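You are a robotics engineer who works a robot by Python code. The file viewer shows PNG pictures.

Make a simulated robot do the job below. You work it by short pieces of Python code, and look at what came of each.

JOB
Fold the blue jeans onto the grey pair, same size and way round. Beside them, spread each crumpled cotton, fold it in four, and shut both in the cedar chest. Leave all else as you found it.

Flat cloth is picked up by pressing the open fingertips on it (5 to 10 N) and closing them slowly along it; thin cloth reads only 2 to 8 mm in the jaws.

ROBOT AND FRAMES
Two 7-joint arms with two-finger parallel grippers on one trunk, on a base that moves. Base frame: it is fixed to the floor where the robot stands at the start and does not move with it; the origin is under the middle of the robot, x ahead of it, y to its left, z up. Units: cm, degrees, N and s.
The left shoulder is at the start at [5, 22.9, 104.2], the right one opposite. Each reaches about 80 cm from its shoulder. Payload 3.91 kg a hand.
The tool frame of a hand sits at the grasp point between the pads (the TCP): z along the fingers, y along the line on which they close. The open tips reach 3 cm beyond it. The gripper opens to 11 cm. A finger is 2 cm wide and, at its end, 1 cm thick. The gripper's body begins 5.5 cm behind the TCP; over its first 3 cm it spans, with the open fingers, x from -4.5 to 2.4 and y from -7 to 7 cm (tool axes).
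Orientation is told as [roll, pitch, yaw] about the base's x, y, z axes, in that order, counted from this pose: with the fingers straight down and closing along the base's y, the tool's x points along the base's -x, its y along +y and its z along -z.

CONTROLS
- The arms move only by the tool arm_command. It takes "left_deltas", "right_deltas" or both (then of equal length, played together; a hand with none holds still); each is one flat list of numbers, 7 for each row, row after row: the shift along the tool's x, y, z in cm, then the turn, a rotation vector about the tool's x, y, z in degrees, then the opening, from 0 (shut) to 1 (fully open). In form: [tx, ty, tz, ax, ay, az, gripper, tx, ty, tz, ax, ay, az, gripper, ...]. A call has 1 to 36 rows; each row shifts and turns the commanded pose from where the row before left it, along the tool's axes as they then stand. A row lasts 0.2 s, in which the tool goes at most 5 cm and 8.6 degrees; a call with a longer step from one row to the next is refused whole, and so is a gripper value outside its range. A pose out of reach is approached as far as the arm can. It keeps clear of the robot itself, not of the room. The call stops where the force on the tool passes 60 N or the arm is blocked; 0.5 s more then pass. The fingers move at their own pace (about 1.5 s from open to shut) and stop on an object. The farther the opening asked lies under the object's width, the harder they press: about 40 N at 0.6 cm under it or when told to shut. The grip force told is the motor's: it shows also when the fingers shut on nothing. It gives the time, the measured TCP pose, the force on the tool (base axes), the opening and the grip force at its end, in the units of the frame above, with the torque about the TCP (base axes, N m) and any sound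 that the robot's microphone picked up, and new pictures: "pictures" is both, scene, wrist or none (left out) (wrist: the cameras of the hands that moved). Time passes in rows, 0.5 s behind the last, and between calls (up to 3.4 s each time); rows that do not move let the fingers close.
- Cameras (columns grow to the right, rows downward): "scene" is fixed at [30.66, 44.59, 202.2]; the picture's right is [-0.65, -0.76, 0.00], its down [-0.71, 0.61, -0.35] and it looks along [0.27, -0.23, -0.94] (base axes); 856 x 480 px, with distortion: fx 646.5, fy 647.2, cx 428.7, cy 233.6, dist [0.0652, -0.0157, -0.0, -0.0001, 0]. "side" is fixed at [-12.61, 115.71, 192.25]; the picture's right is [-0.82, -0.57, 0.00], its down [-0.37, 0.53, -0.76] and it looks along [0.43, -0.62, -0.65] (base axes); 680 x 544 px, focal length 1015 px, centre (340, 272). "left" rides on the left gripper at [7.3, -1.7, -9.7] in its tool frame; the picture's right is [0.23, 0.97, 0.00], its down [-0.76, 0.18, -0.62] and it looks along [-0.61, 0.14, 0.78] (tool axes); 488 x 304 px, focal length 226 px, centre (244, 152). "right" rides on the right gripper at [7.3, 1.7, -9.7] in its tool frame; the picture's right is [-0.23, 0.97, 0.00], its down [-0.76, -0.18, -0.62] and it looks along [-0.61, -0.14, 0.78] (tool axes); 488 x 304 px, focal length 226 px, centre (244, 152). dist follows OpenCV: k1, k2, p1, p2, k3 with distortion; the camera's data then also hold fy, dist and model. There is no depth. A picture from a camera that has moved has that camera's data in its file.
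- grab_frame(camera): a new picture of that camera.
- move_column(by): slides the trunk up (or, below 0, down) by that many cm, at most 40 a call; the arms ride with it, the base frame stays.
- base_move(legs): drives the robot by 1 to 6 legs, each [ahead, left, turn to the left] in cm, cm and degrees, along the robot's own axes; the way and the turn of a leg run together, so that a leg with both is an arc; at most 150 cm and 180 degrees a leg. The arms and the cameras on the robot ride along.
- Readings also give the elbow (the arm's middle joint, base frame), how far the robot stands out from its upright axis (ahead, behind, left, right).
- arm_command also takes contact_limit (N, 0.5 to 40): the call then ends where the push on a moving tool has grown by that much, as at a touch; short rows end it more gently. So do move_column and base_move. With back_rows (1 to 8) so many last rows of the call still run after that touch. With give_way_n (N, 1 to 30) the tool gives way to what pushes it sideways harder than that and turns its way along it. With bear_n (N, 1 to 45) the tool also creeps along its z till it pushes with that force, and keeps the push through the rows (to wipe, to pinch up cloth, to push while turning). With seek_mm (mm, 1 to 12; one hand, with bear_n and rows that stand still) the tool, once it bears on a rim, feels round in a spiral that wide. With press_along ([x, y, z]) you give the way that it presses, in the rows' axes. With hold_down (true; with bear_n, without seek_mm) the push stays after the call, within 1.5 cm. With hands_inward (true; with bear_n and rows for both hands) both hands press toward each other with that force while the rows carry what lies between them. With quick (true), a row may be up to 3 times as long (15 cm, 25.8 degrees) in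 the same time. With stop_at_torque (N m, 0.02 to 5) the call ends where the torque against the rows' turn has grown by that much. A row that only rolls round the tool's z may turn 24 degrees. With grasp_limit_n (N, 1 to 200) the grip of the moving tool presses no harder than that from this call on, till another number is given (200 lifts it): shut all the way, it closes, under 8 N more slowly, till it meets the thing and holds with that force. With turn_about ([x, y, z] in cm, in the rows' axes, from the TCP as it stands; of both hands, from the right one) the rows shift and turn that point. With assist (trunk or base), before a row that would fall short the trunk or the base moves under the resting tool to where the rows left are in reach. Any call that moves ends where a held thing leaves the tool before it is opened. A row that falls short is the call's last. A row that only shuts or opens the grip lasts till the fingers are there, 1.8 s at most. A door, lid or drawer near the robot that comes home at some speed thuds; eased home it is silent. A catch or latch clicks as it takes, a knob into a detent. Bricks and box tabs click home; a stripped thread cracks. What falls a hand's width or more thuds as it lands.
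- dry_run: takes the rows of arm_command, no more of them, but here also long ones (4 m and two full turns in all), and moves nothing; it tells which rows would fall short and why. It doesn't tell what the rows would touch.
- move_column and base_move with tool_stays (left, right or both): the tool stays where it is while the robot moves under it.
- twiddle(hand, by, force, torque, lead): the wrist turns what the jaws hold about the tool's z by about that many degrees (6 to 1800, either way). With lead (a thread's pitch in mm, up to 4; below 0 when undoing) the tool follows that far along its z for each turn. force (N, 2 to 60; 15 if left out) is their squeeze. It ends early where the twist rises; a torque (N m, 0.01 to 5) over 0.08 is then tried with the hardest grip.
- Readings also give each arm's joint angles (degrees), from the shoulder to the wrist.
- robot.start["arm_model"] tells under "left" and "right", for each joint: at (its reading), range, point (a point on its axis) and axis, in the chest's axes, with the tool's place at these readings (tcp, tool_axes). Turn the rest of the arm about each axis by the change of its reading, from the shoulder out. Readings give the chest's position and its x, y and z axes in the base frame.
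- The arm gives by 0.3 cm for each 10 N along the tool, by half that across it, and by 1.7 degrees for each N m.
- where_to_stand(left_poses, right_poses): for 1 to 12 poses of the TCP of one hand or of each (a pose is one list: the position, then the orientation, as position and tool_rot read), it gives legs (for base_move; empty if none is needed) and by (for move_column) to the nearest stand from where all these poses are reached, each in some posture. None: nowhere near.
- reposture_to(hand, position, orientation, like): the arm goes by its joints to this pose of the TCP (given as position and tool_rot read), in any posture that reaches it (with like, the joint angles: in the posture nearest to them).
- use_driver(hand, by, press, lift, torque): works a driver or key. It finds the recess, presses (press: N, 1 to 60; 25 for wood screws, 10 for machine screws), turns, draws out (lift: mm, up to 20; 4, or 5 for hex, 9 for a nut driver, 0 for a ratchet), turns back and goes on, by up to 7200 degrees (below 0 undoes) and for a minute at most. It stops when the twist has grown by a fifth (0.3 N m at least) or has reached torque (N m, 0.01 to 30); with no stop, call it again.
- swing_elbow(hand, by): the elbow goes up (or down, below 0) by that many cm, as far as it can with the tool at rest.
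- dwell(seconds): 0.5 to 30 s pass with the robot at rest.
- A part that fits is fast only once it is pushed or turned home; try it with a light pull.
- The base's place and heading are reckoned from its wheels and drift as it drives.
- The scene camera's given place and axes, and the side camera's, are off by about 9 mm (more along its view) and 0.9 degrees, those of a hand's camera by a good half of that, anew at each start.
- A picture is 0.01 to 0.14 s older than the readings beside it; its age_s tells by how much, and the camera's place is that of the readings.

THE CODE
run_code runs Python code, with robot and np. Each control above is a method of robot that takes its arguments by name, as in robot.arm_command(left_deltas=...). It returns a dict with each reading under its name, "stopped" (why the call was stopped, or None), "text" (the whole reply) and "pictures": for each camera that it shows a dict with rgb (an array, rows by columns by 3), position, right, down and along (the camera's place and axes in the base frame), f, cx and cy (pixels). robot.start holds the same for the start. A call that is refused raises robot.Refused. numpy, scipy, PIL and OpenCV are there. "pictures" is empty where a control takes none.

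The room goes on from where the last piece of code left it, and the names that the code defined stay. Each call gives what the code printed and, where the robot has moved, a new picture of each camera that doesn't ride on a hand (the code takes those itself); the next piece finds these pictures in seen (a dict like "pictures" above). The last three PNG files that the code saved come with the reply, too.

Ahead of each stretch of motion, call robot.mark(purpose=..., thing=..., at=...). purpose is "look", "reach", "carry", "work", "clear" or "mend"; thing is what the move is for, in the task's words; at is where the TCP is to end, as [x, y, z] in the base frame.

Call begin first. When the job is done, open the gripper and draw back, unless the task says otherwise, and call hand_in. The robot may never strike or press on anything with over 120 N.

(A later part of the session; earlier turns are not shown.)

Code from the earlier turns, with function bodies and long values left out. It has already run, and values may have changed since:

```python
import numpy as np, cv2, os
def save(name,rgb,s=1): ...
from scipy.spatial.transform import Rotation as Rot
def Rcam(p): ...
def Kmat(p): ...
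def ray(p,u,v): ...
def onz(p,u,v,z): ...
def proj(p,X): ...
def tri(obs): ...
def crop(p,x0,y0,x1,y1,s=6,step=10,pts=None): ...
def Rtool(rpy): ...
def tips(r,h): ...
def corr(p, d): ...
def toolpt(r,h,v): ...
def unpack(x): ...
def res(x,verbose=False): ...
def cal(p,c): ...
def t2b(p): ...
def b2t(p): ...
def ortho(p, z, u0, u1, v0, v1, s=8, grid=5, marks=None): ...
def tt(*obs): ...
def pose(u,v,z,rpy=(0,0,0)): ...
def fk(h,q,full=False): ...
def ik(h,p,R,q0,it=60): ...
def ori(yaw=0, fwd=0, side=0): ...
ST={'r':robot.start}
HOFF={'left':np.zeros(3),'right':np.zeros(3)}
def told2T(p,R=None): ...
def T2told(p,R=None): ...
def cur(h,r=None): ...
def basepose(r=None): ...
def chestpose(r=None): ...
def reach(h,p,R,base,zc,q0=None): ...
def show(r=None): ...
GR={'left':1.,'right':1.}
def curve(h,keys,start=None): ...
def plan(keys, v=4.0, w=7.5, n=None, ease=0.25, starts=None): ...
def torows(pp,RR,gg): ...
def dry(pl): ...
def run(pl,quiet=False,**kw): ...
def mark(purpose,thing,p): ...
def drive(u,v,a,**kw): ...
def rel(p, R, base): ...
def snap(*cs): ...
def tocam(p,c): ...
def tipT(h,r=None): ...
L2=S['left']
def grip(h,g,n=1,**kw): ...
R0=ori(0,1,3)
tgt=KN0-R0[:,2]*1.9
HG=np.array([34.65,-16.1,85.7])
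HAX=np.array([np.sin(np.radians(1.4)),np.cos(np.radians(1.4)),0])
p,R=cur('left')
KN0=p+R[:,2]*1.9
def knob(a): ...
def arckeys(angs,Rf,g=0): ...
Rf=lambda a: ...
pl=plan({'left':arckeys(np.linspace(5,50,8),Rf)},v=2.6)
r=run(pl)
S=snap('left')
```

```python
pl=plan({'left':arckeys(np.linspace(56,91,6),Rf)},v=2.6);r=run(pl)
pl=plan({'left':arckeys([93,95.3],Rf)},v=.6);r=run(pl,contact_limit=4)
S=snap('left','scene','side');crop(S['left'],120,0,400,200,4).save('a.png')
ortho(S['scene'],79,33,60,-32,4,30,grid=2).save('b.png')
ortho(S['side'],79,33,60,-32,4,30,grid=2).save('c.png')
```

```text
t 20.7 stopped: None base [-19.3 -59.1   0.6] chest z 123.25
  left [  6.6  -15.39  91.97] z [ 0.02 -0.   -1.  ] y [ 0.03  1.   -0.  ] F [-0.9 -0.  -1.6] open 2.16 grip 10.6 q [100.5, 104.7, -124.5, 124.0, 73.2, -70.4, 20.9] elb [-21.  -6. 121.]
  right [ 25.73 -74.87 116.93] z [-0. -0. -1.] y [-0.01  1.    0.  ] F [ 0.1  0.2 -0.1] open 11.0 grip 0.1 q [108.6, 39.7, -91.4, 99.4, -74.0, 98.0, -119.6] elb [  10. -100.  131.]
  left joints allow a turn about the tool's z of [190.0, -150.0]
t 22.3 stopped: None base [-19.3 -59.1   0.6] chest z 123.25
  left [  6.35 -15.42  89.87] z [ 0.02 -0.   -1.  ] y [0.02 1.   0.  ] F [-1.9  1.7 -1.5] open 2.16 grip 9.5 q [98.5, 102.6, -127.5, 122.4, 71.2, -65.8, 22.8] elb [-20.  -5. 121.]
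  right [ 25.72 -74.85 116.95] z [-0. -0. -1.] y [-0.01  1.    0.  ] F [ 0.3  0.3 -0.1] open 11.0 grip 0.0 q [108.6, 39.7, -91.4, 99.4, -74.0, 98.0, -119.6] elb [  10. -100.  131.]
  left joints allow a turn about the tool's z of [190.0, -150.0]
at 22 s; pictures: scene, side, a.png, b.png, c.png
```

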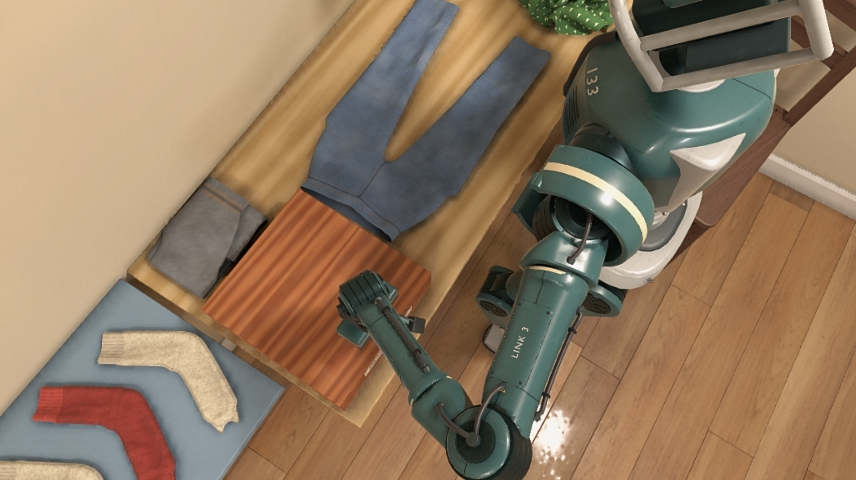

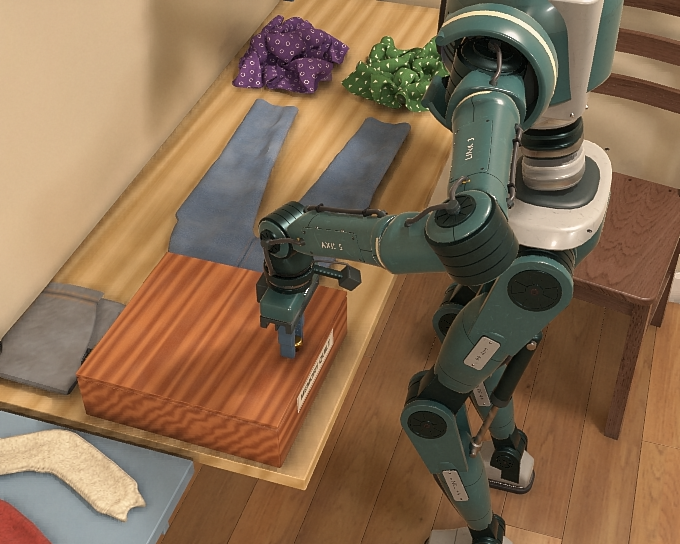

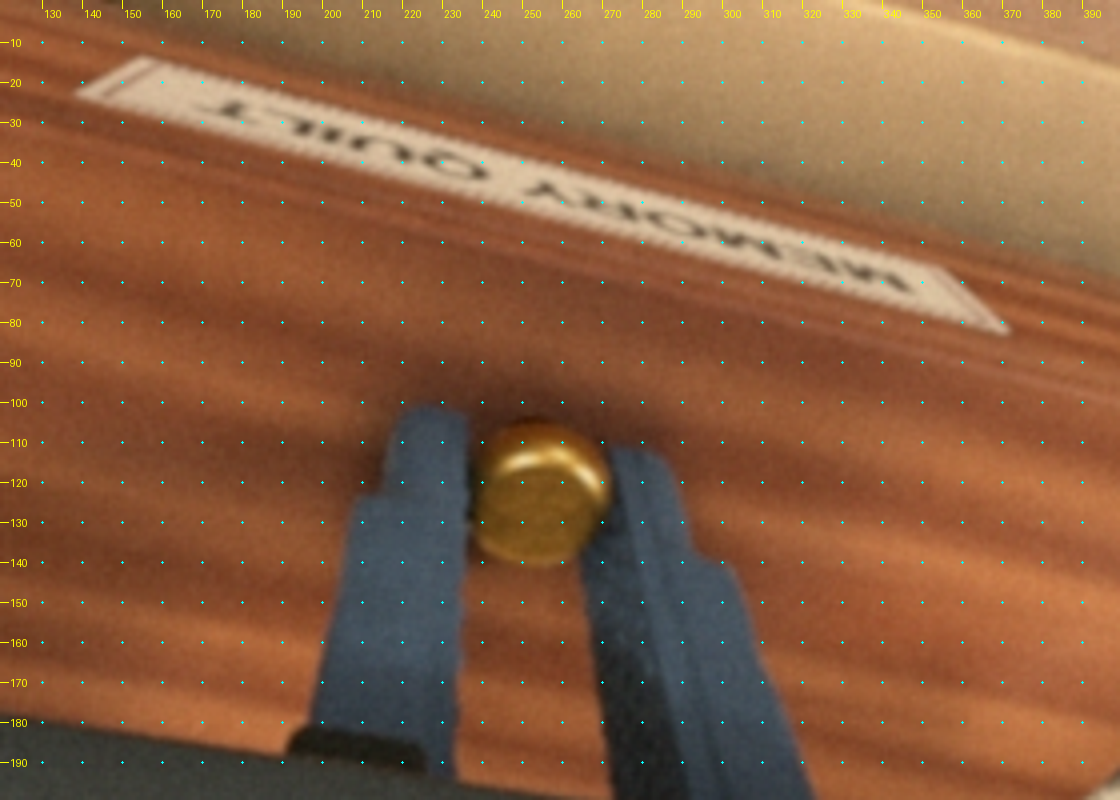

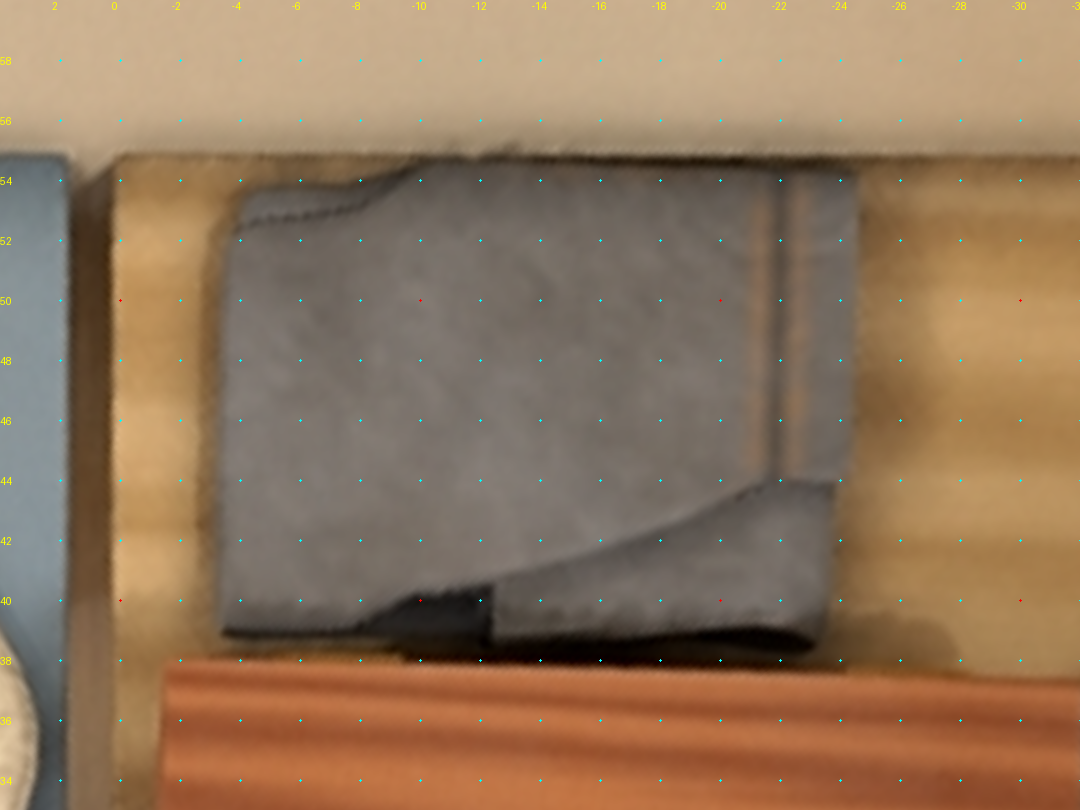

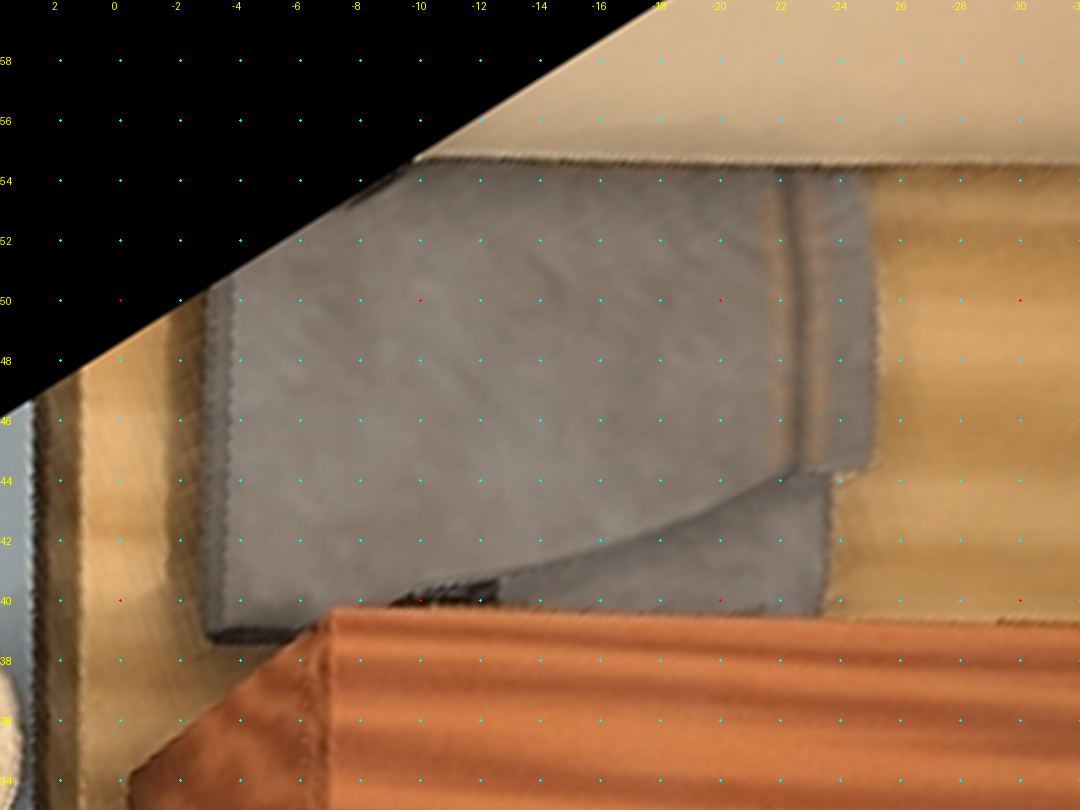

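```python
p,R=cur('left');KNC=p.copy()
mark('clear','cedar chest lid knob',p+[0,0,4])
grip('left',.32,grasp_limit_n=200)
RL=ori(90);RR_=ori(90)
mark('reach','blue jeans, far edge',[35.4,-37,87])
pr,Rr=cur('right')
pl=plan({'left':[(p+[1,-1,4.5],R,.32),([20,-27,97],ori(45),.3),([35.4,-37.2,96.5],RL,.3)],
         'right':[(pr+[1,-1,-1],ori(5),.95),([33,-82,106],ori(45),.6),([40.3,-88,96.5],RR_,.3)]});dry(pl);run(pl)
ST['r']=robot.move_column(by=-9);show()
S=snap('left','right','scene','side')
save('a.png',np.vstack([S['left']['rgb'],S['right']['rgb']]),2)
ortho(S['left'],78.2,20,50,-50,-20,25,grid=2).save('b.png')
ortho(S['right'],78.2,25,55,-100,-70,25,grid=2).save('c.png')
```

```text
t 22.8 stopped: None base [-19.3 -59.1   0.6] chest z 123.25
  left [  6.45 -15.52  89.97] z [ 0.02 -0.   -1.  ] y [0.02 1.   0.  ] F [ 0.   0.  -0.1] open 3.56 grip 0.0 q [98.6, 102.5, -127.4, 122.5, 71.3, -66.0, 22.9] elb [-20.  -5. 121.]
  right [ 25.73 -74.88 116.94] z [-0. -0. -1.] y [-0.01  1.    0.  ] F [0.3 0.2 0. ] open 11.0 grip 0.0 q [108.6, 39.7, -91.4, 99.4, -74.0, 98.0, -119.6] elb [  10. -100.  131.]
  left_mean force [-0.85, 0.56, -0.6]
  right_mean force [0.08, 0.3, 0.0]
  left joints allow a turn about the tool's z of [190.0, -150.0]
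dry 18 rows: right hand would fall short: row 9, 10, 11, 12, 13, 14, 15, 16, 17 (row 9: joint 7 at its end (1 is at the shoulder); short by 0.7 cm and 2.0 degrees; another posture of the arm reaches the last pose; with assist the robot looks for a place from which the rows are in reach)
t 25.2 stopped: None base [-19.3 -59.1   0.6] chest z 123.25
  left [ 18.44 -25.86  96.89] z [-0.  0. -1.] y [-0.64  0.77  0.  ] F [ 0.   0.  -0.1] open 3.28 grip 0.1 q [99.1, 72.7, -114.9, 116.3, 85.3, -74.6, 83.0] elb [ -4.  -7. 124.]
  right [ 31.95 -81.03 107.58] z [-0. -0. -1.] y [-0.63  0.78 -0.  ] F [0.2 0.3 0.2] open 7.04 grip 0.0 q [96.7, 42.9, -93.8, 88.7, -85.0, 91.2, -172.7] elb [  10. -101.  126.]
  right hand out of reach, approached as far as the arm can row 9 (row 9: joint 7 at its end (1 is at the shoulder); short by 0.7 cm and 2.0 degrees)
  left joints allow a turn about the tool's z of [250.0, -90.0]
  right joints allow a turn about the tool's z of [340.0, 0.0]
t 26.8 stopped: None base [-19.3 -59.1   0.6] chest z 114.13
  left [ 18.45 -25.89  89.63] z [ 0.  0. -1.] y [-0.64  0.77 -0.  ] F [-8.   7.1 37.8] open 3.26 grip 0.0 q [102.5, 73.2, -115.4, 116.8, 87.1, -76.4, 82.6] elb [ -4.  -7. 116.]
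  right [ 31.72 -81.07  98.77] z [ 0.  0. -1.] y [-0.63  0.78 -0.  ] F [0.2 0.2 0.2] open 7.04 grip 0.0 q [96.3, 43.0, -92.8, 88.9, -85.5, 91.6, -172.5] elb [  10. -101.  117.]
at 27 s; pictures: scene, side, a.png, b.png, c.png
```

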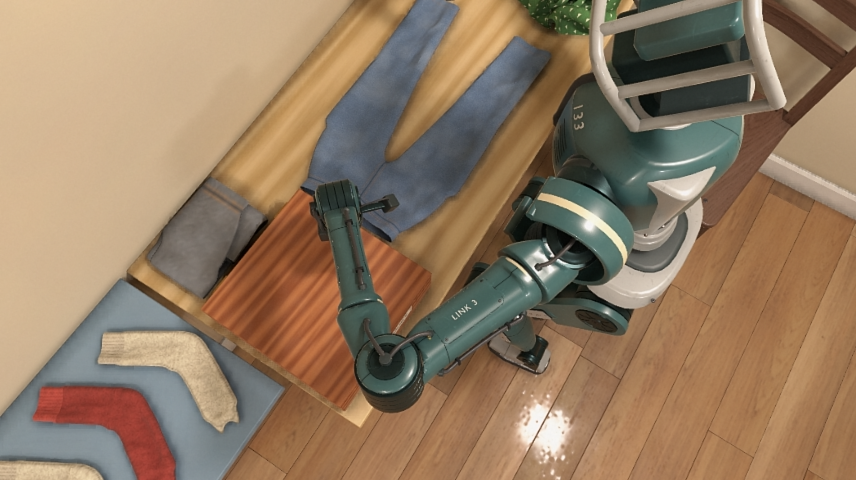

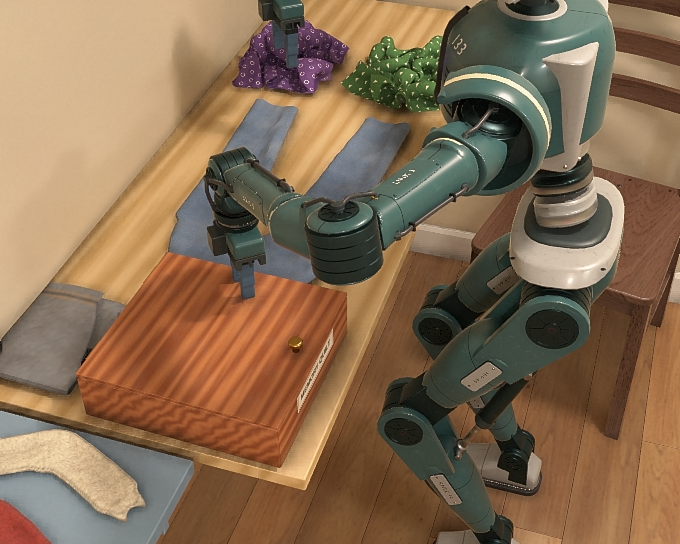

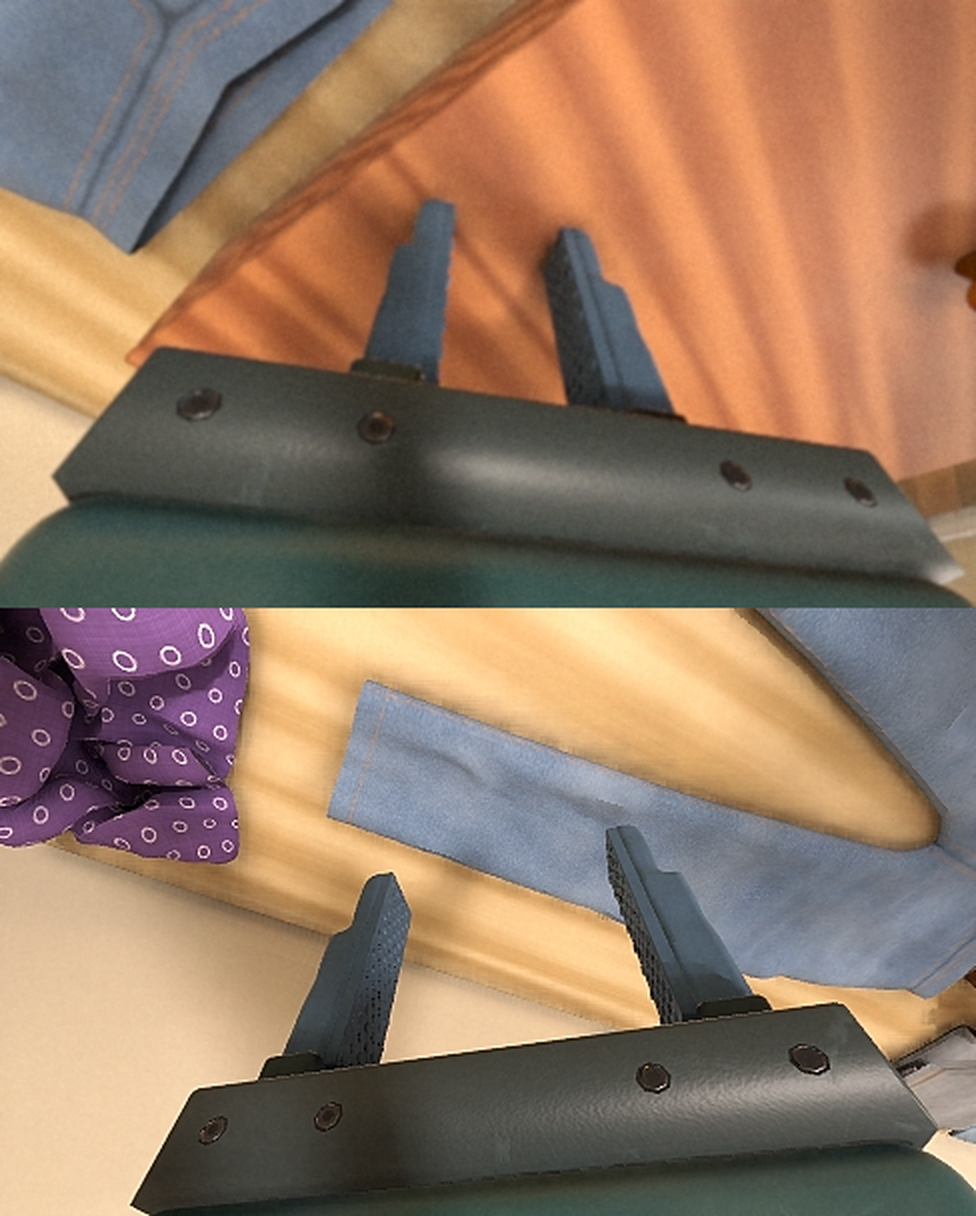

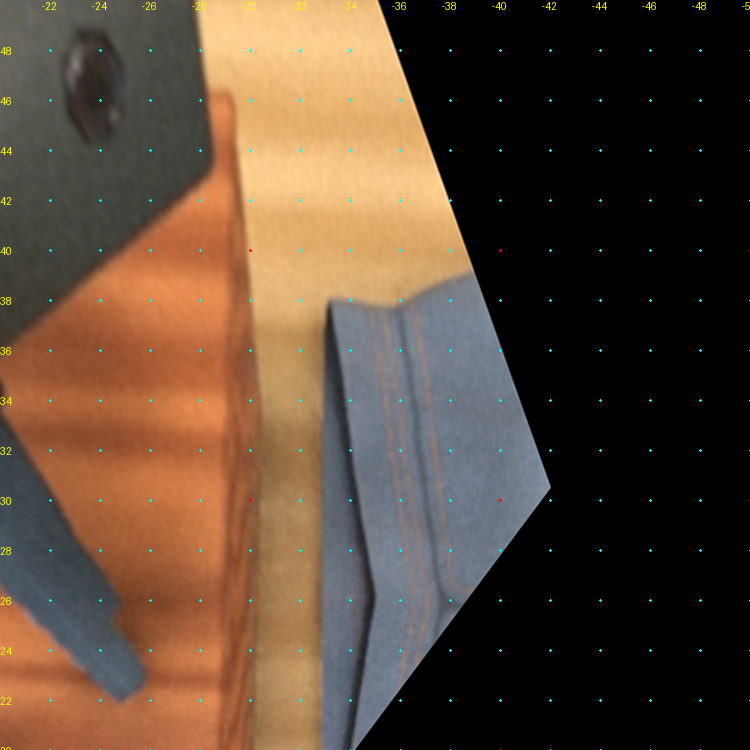

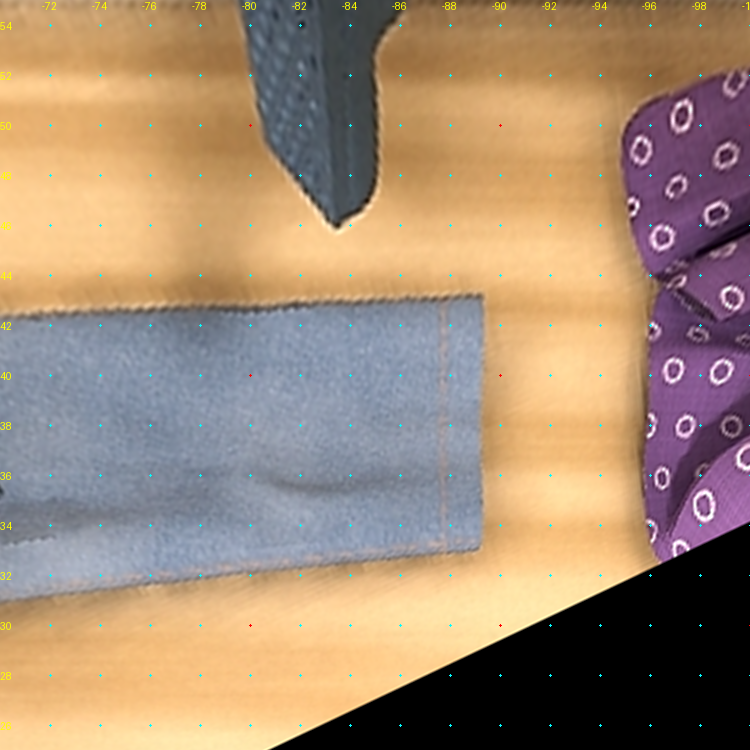

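```python
class Short(Exception): pass
def go(keys,v=4.,w=7.5,n=None,ease=.25,quiet=False,allow=False,**kw):
    pl=plan(keys,v,w,n,ease)
    rows={h:torows(*x) for h,x in pl.items()};N=len(list(rows.values())[0])
    if N>36:
        idx=np.unique(np.linspace(0,N,37).round().astype(int));rows={h:torows(*[a[idx] for a in x]) for h,x in pl.items()}
    d=robot.dry_run(**{h+'_deltas':[float(x) for x in a.ravel()] for h,a in rows.items()})
    if 'every row is in reach' not in d['text'] and not allow: raise Short('NOT RUN: '+d['text'])
    r=run(pl,quiet=quiet,**kw)
    if 'out of reach' in r['text'] or (r['stopped'] and 'contact_limit' not in kw): raise Short(r['text'])
    if not r['stopped']:
        for h in pl:
            e=np.linalg.norm(cur(h)[0]-pl[h][0][-1])
            if e>.6 and 'bear_n' not in kw: print('!! end error',h,round(e,2))
    return r
HOFF['right']=np.array([0,-.8,0.])
RL=ori(90);RR_=ori(-90)
p,R=cur('left');pr,Rr=cur('right')
mark('mend','left fingertips off the chest lid',p+[0,0,6])
go({'left':[(p+[0,0,7],R,.3)]})
mark('reach','blue jeans, far edge',[35.4,-37.2,86])
p,R=cur('left')
go({'left':[([30,-36,93],ori(75),.3),([35.4,-37.2,86],RL,.3)],'right':[([37,-86,94],ori(-50),.4),([40.4,-88,86],RR_,.3)]})
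S=snap('left','right','scene','side')
save('a.png',np.vstack([S['left']['rgb'],S['right']['rgb']]),2)
ortho(S['left'],78.2,20,50,-50,-20,25,grid=2).save('b.png')
ortho(S['right'],78.2,25,55,-100,-70,25,grid=2).save('c.png')
```

```text
t 27.9 stopped: None base [-19.3 -59.1   0.6] chest z 114.09
  left [ 18.47 -25.93  94.95] z [-0. -0. -1.] y [-0.64  0.76 -0.  ] F [-0.1  0.  -0.3] open 3.28 grip 0.1 q [107.4, 74.7, -109.9, 118.1, 92.8, -85.1, 82.2] elb [ -5.  -6. 116.]
  right [ 31.93 -81.81  98.61] z [ 0.  0. -1.] y [-0.63  0.78  0.  ] F [0.1 0.4 0.2] open 7.04 grip 0.0 q [96.3, 43.1, -92.8, 89.0, -85.5, 91.6, -172.4] elb [  10. -101.  117.]
  left joints allow a turn about the tool's z of [250.0, -90.0]
!! end error left 1.68
t 32.9 stopped: None base [-19.3 -59.1   0.6] chest z 114.18
  left [ 35.39 -37.14  85.95] z [ 0.    0.01 -1.  ] y [-1.  0. -0.] F [-0.1  0.2  0. ] open 3.28 grip 0.1 q [91.7, 34.1, -110.5, 75.1, 96.3, -71.7, 129.2] elb [ 12. -20. 114.]
  right [ 40.4  -88.1   86.01] z [-0.  0. -1.] y [ 1. -0. -0.] F [-0.   0.2  0.1] open 3.32 grip 0.0 q [83.5, 33.6, -96.6, 56.1, -88.6, 78.7, -66.9] elb [ 13. -97. 111.]
  left joints allow a turn about the tool's z of [300.0, -40.0]
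  right joints allow a turn about the tool's z of [240.0, -100.0]
at 33 s; pictures: scene, side, a.png, b.png, c.png
```

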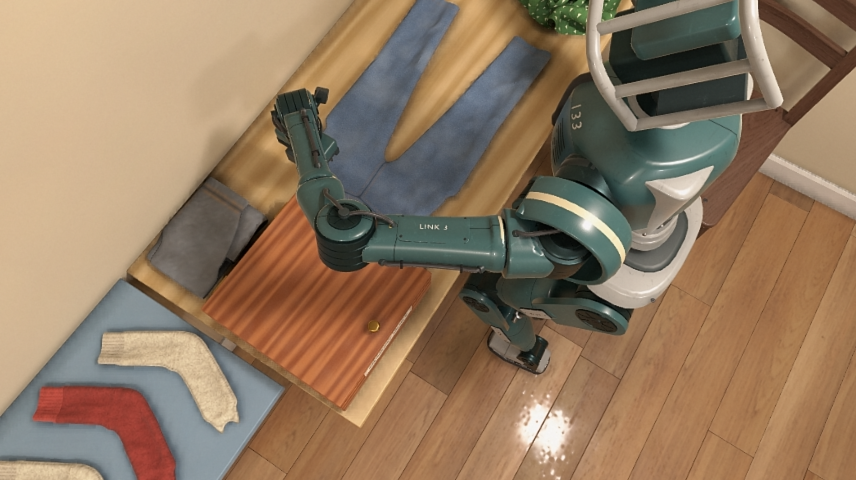

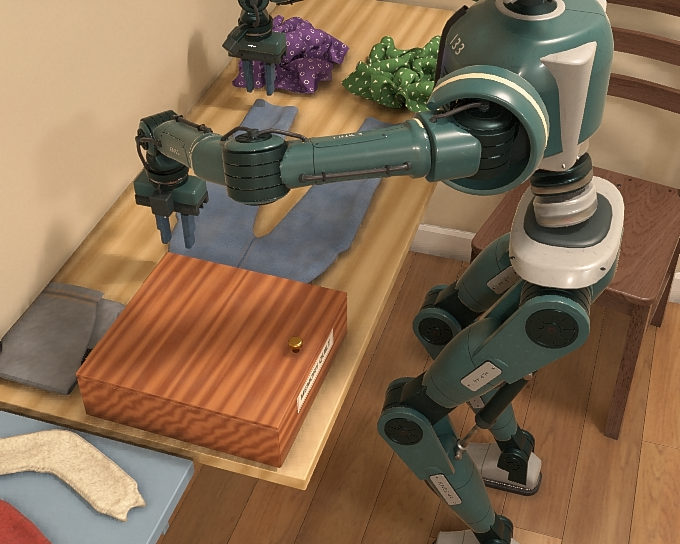

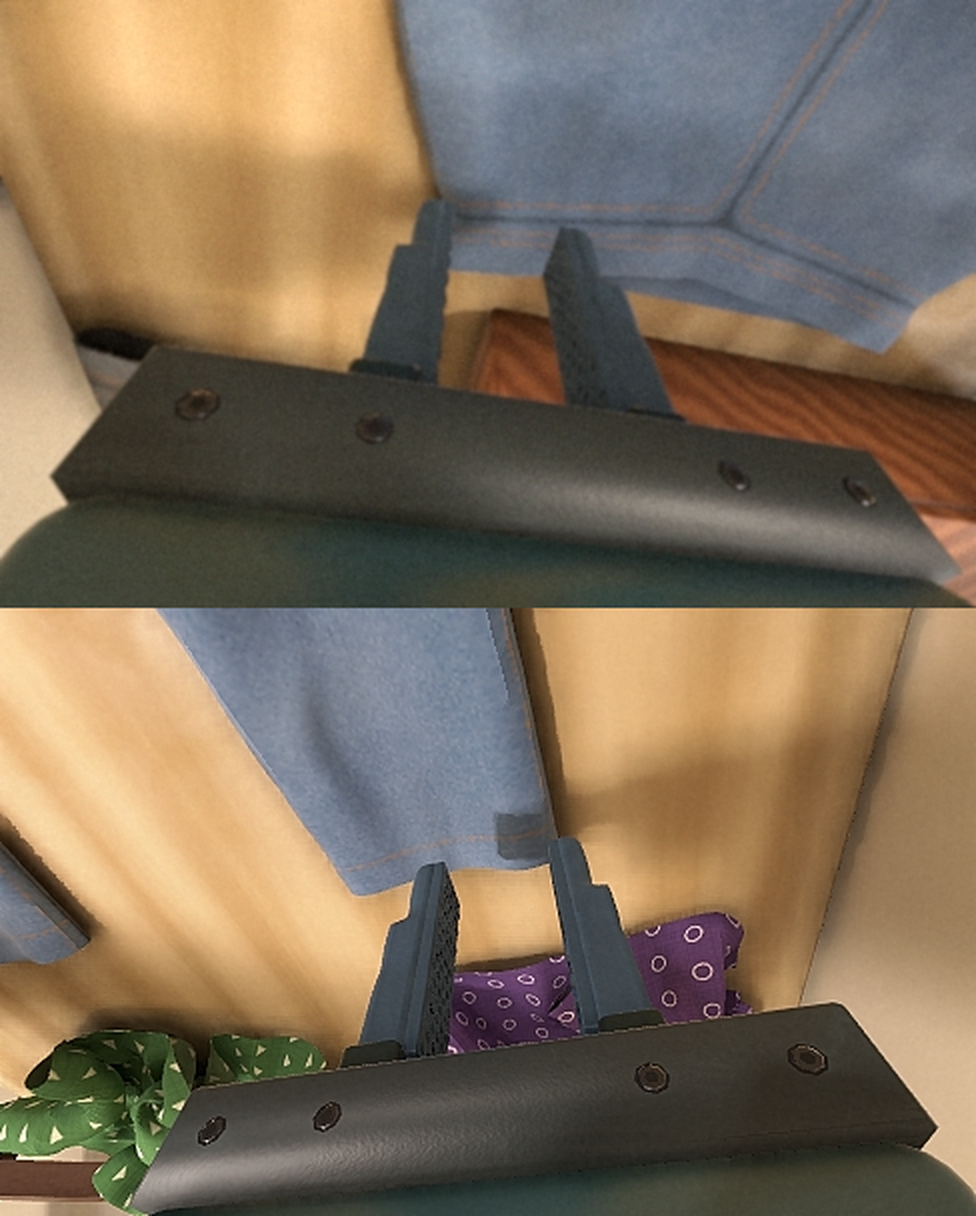

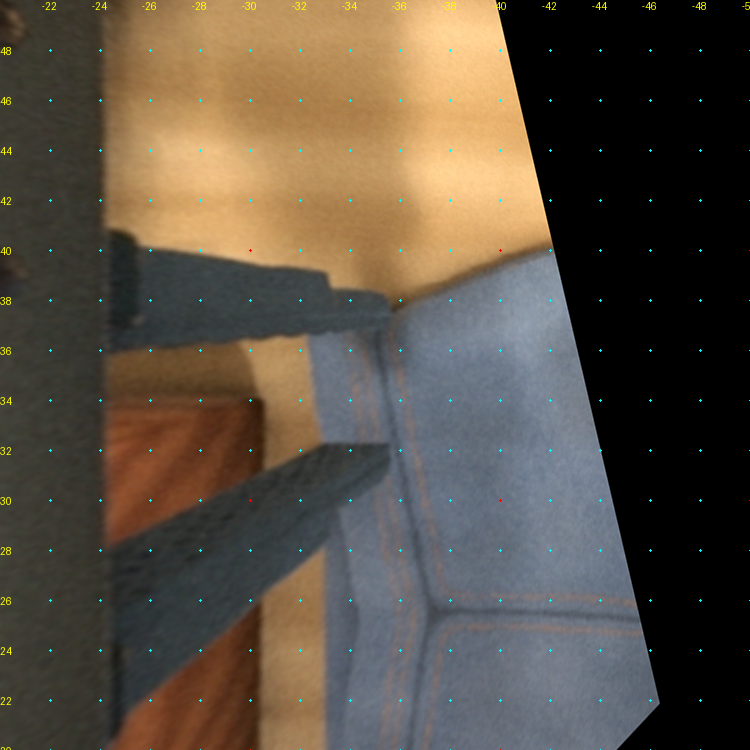

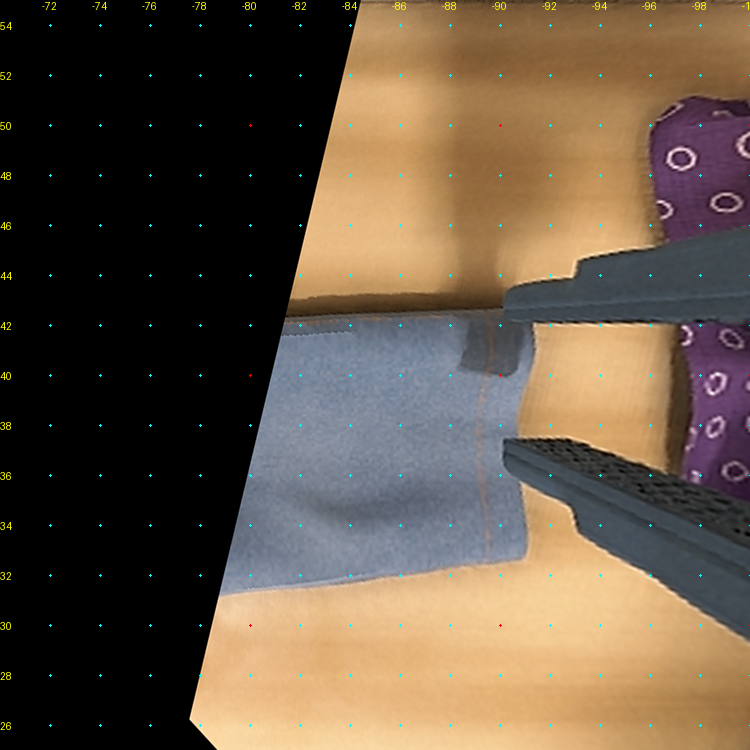

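```python
def pinch(hs,g0,keep=None,nrow=8,bear=7,pre=2,post=3,**kw):
    # keep: {hand:+1/-1} the finger (tool +y or -y) that is to stay where it is
    D={}
    for h in hs:
        k=(keep or {}).get(h,0);g=g0[h] if isinstance(g0,dict) else g0
        rows=[[0,0,0,0,0,0,g]]*pre+[[0,k*g*5.5/nrow,0,0,0,0,g*(1-(i+1)/nrow)] for i in range(nrow)]+[[0,0,0,0,0,0,0]]*post
        D[h+'_deltas']=[float(x) for x in np.ravel(rows)];GR[h]=0.
    r=robot.arm_command(**D,bear_n=bear,**kw);ST['r']=r;show(r);return r
mark('reach','blue jeans, far edge',[35.4,-37.2,80.8])
go({'left':[([35.4,-37.0,80.6],RL,.3)],'right':[([39.9,-88.2,80.6],RR_,.3)]},v=1.5,contact_limit=4)
r=pinch(['left','right'],.3,keep={'left':.5,'right':-.5},grasp_limit_n=200)
print(r['text'])
S=snap('left','right')
save('a.png',np.vstack([S['left']['rgb'],S['right']['rgb']]),2)
```

```text
t 35.6 stopped: stopped in row 5 (right hand): the force on the tool changed by as much as was asked; the commanded pose now lies on the row's line, as far along as the tool got base [-19.3 -59.1   0.6] chest z 114.23
  left [ 35.38 -37.    81.36] z [ 0.    0.01 -1.  ] y [-1.    0.01 -0.  ] F [ 0.2 -0.2  0.1] open 3.28 grip 0.0 q [86.2, 32.5, -110.7, 71.6, 93.9, -67.6, 128.2] elb [ 12. -21. 112.]
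  right [ 39.98 -88.14  81.5 ] z [ 0. -0. -1.] y [1. 0. 0.] F [ 0.4 -0.   1.8] open 3.32 grip 0.1 q [79.0, 32.3, -97.3, 53.9, -90.1, 73.9, -67.4] elb [ 12. -96. 109.]
  left joints allow a turn about the tool's z of [300.0, -40.0]
  right joints allow a turn about the tool's z of [240.0, -100.0]
  stopped in row 5 (right hand) the force on the tool changed by as much as was asked; the commanded pose now lies on the row's line, as far along as the tool got
t 44.6 stopped: None base [-19.3 -59.1   0.6] chest z 114.24
  left [ 34.65 -37.13  81.27] z [ 0.01 -0.01 -1.  ] y [-1.   -0.   -0.01] F [ 1.2 -1.6  6.4] open 0.66 grip 20.2 q [85.9, 34.0, -110.2, 74.2, 92.9, -66.9, 129.9] elb [ 12. -20. 112.]
  right [ 39.18 -87.99  81.44] z [ 0.01 -0.01 -1.  ] y [1.   0.   0.01] F [2.2 1.7 6.9] open 0.56 grip 24.8 q [79.0, 34.0, -97.6, 57.5, -90.9, 73.4, -65.3] elb [ 12. -97. 109.]
  left_mean force [1.54, -1.23, 7.11]
  right_mean force [1.62, 2.24, 6.91]
  left joints allow a turn about the tool's z of [300.0, -40.0]
  right joints allow a turn about the tool's z of [230.0, -100.0]
clock: 44.6
left_position: [86.73, 21.36, 81.27]
left_tool_rot: [-0.5, 0.4, 106.7]
left_contact_force: [1.6, -1.2, 6.4]
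left_mean force: [1.54, -1.23, 7.11]
left_torque: [0.0, -0.05, -0.01]
left_opening: 0.66
left_gripper_force: 20.2
left_joint angles: [85.9, 34.0, -110.2, 74.2, 92.9, -66.9, 129.9]
left_elbow: [60.29, 30.5, 111.6]
right_position: [105.68, -26.05, 81.44]
right_tool_rot: [0.4, -0.3, -73.3]
right_contact_force: [1.6, 2.3, 6.9]
right_mean force: [1.62, 2.24, 6.91]
right_torque: [-0.03, -0.01, 0.01]
right_opening: 0.56
right_gripper_force: 24.8
right_joint angles: [79.0, 34.0, -97.6, 57.5, -90.9, 73.4, -65.3]
right_elbow: [82.69, -43.4, 108.9]
left joints allow a turn about the tool's z of: [300.0, -40.0]
right joints allow a turn about the tool's z of: [230.0, -100.0]
trunk travel left (down, up): [-36.2, 14.1]
robot x, y, heading: [41.57, -15.94, 17.3]
stands out: [64.0, 30.0, 46.0, 45.0]
chest position: [41.36, -15.74, 114.24]
chest axes: [[0.9559, 0.2936, 0.001], [-0.2936, 0.9559, -0.0001], [-0.001, -0.0002, 1.0]]
at 45 s; pictures: scene, side, a.png
```

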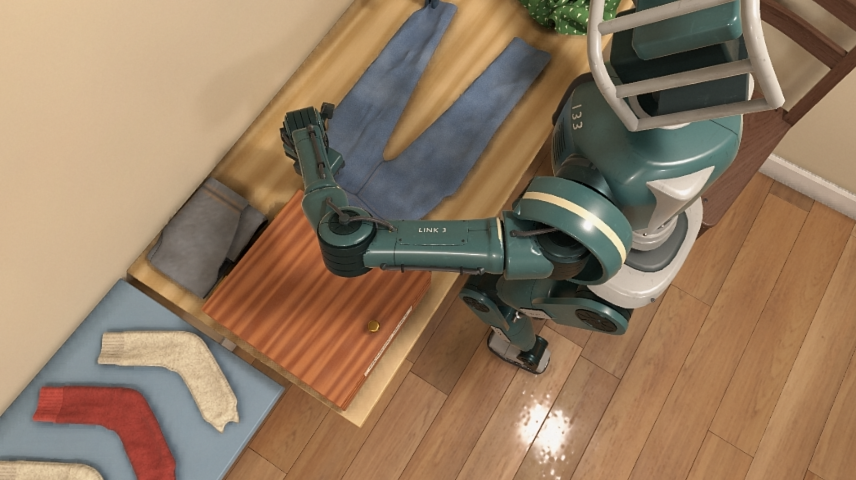

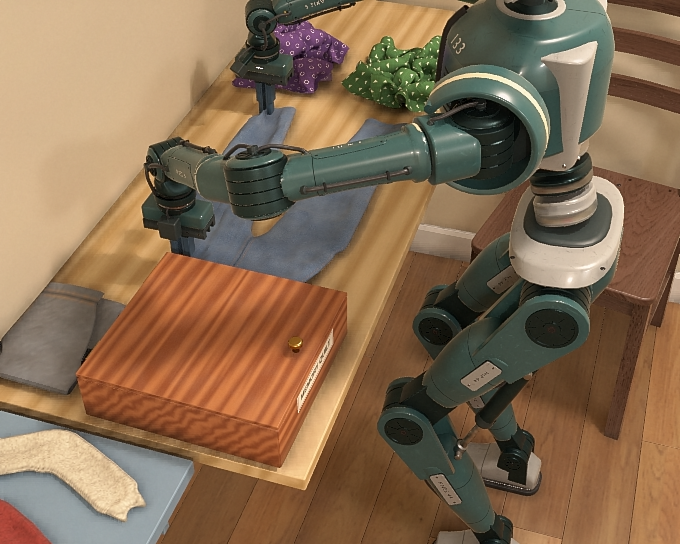

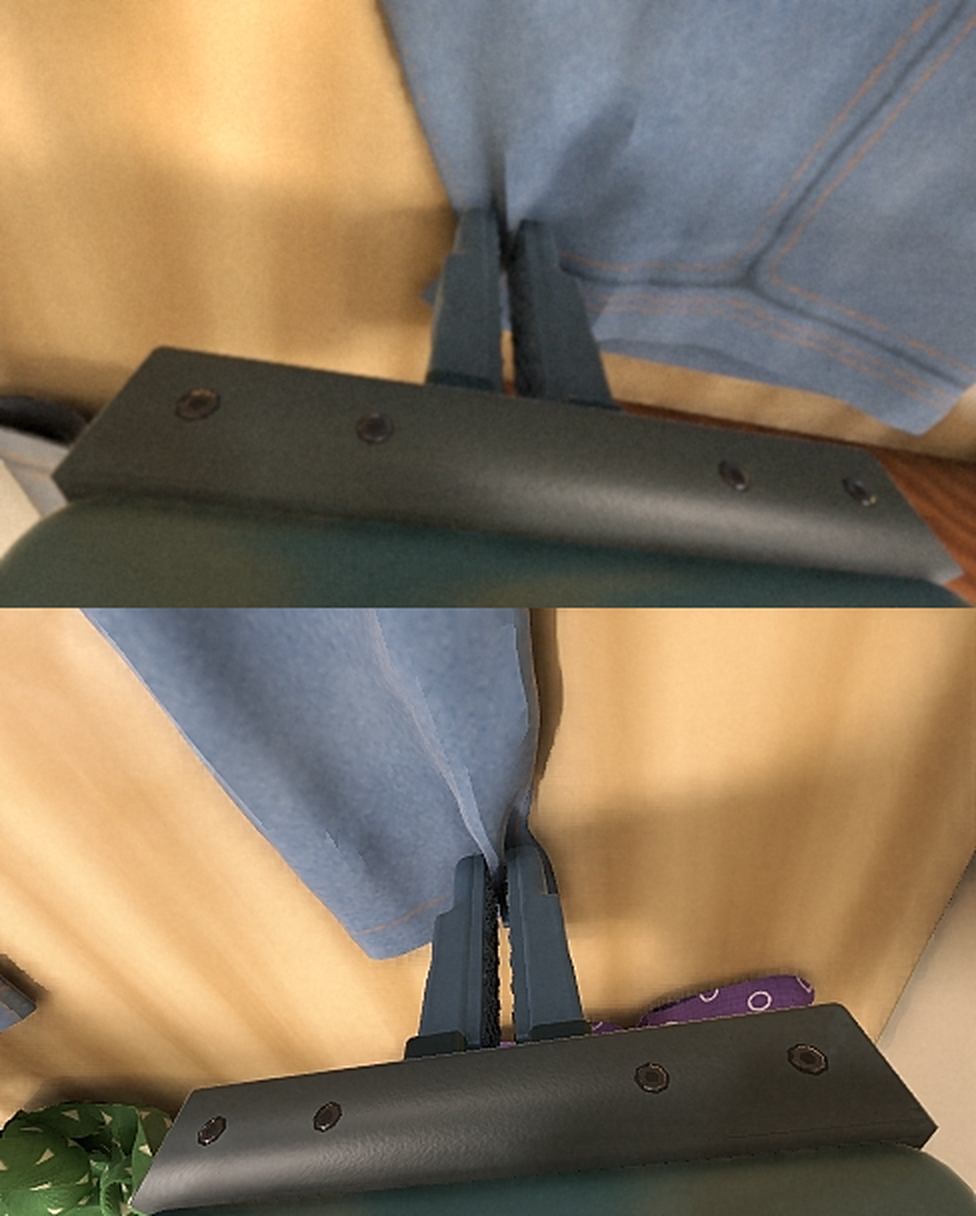

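```python
def tipk(p,R,g=0): return (np.array(p,float)-3*R[:,2],R,g)
mark('work','blue jeans, far leg onto near leg',[18,-37,82])
kl=[];kr=[]
for a,l in[(25,0),(55,0),(90,5)]:
    c,s=np.cos(np.radians(a)),np.sin(np.radians(a))
    kl.append(tipk([25.5+9*c,-37,78.5+9*s],ori(90,l)));kr.append(tipk([25.5+13.6*c,-88,78.6+14*s],ori(-90,l)))
go({'left':kl,'right':kr},v=2.2)
S=snap('left','right','scene','side')
save('a.png',np.vstack([S['left']['rgb'],S['right']['rgb']]),2)
crop(S['side'],120,30,440,300,4,20).save('b.png')
crop(S['scene'],250,0,580,260,4,20).save('c.png')
```

```text
t 47.8 stopped: None base [-19.3 -59.1   0.6] chest z 113.8
  left [ 25.2  -36.98  90.15] z [ 0.08  0.   -1.  ] y [-1.    0.   -0.08] F [ 0.  -2.6 -0.5] open 0.48 grip 39.9 q [99.5, 50.8, -110.6, 109.4, 87.3, -73.2, 147.8] elb [  6. -13. 117.]
  right [ 25.32 -88.09  95.24] z [ 0.08  0.   -1.  ] y [ 1.   -0.    0.08] F [ 0.3  2.6 -0.6] open 0.42 grip 40.2 q [95.5, 62.2, -95.9, 109.6, -91.2, 85.0, -42.2] elb [   2. -108.  115.]
  left joints allow a turn about the tool's z of [320.0, -20.0]
  right joints allow a turn about the tool's z of [210.0, -130.0]
at 48 s; pictures: scene, side, a.png, b.png, c.png
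```

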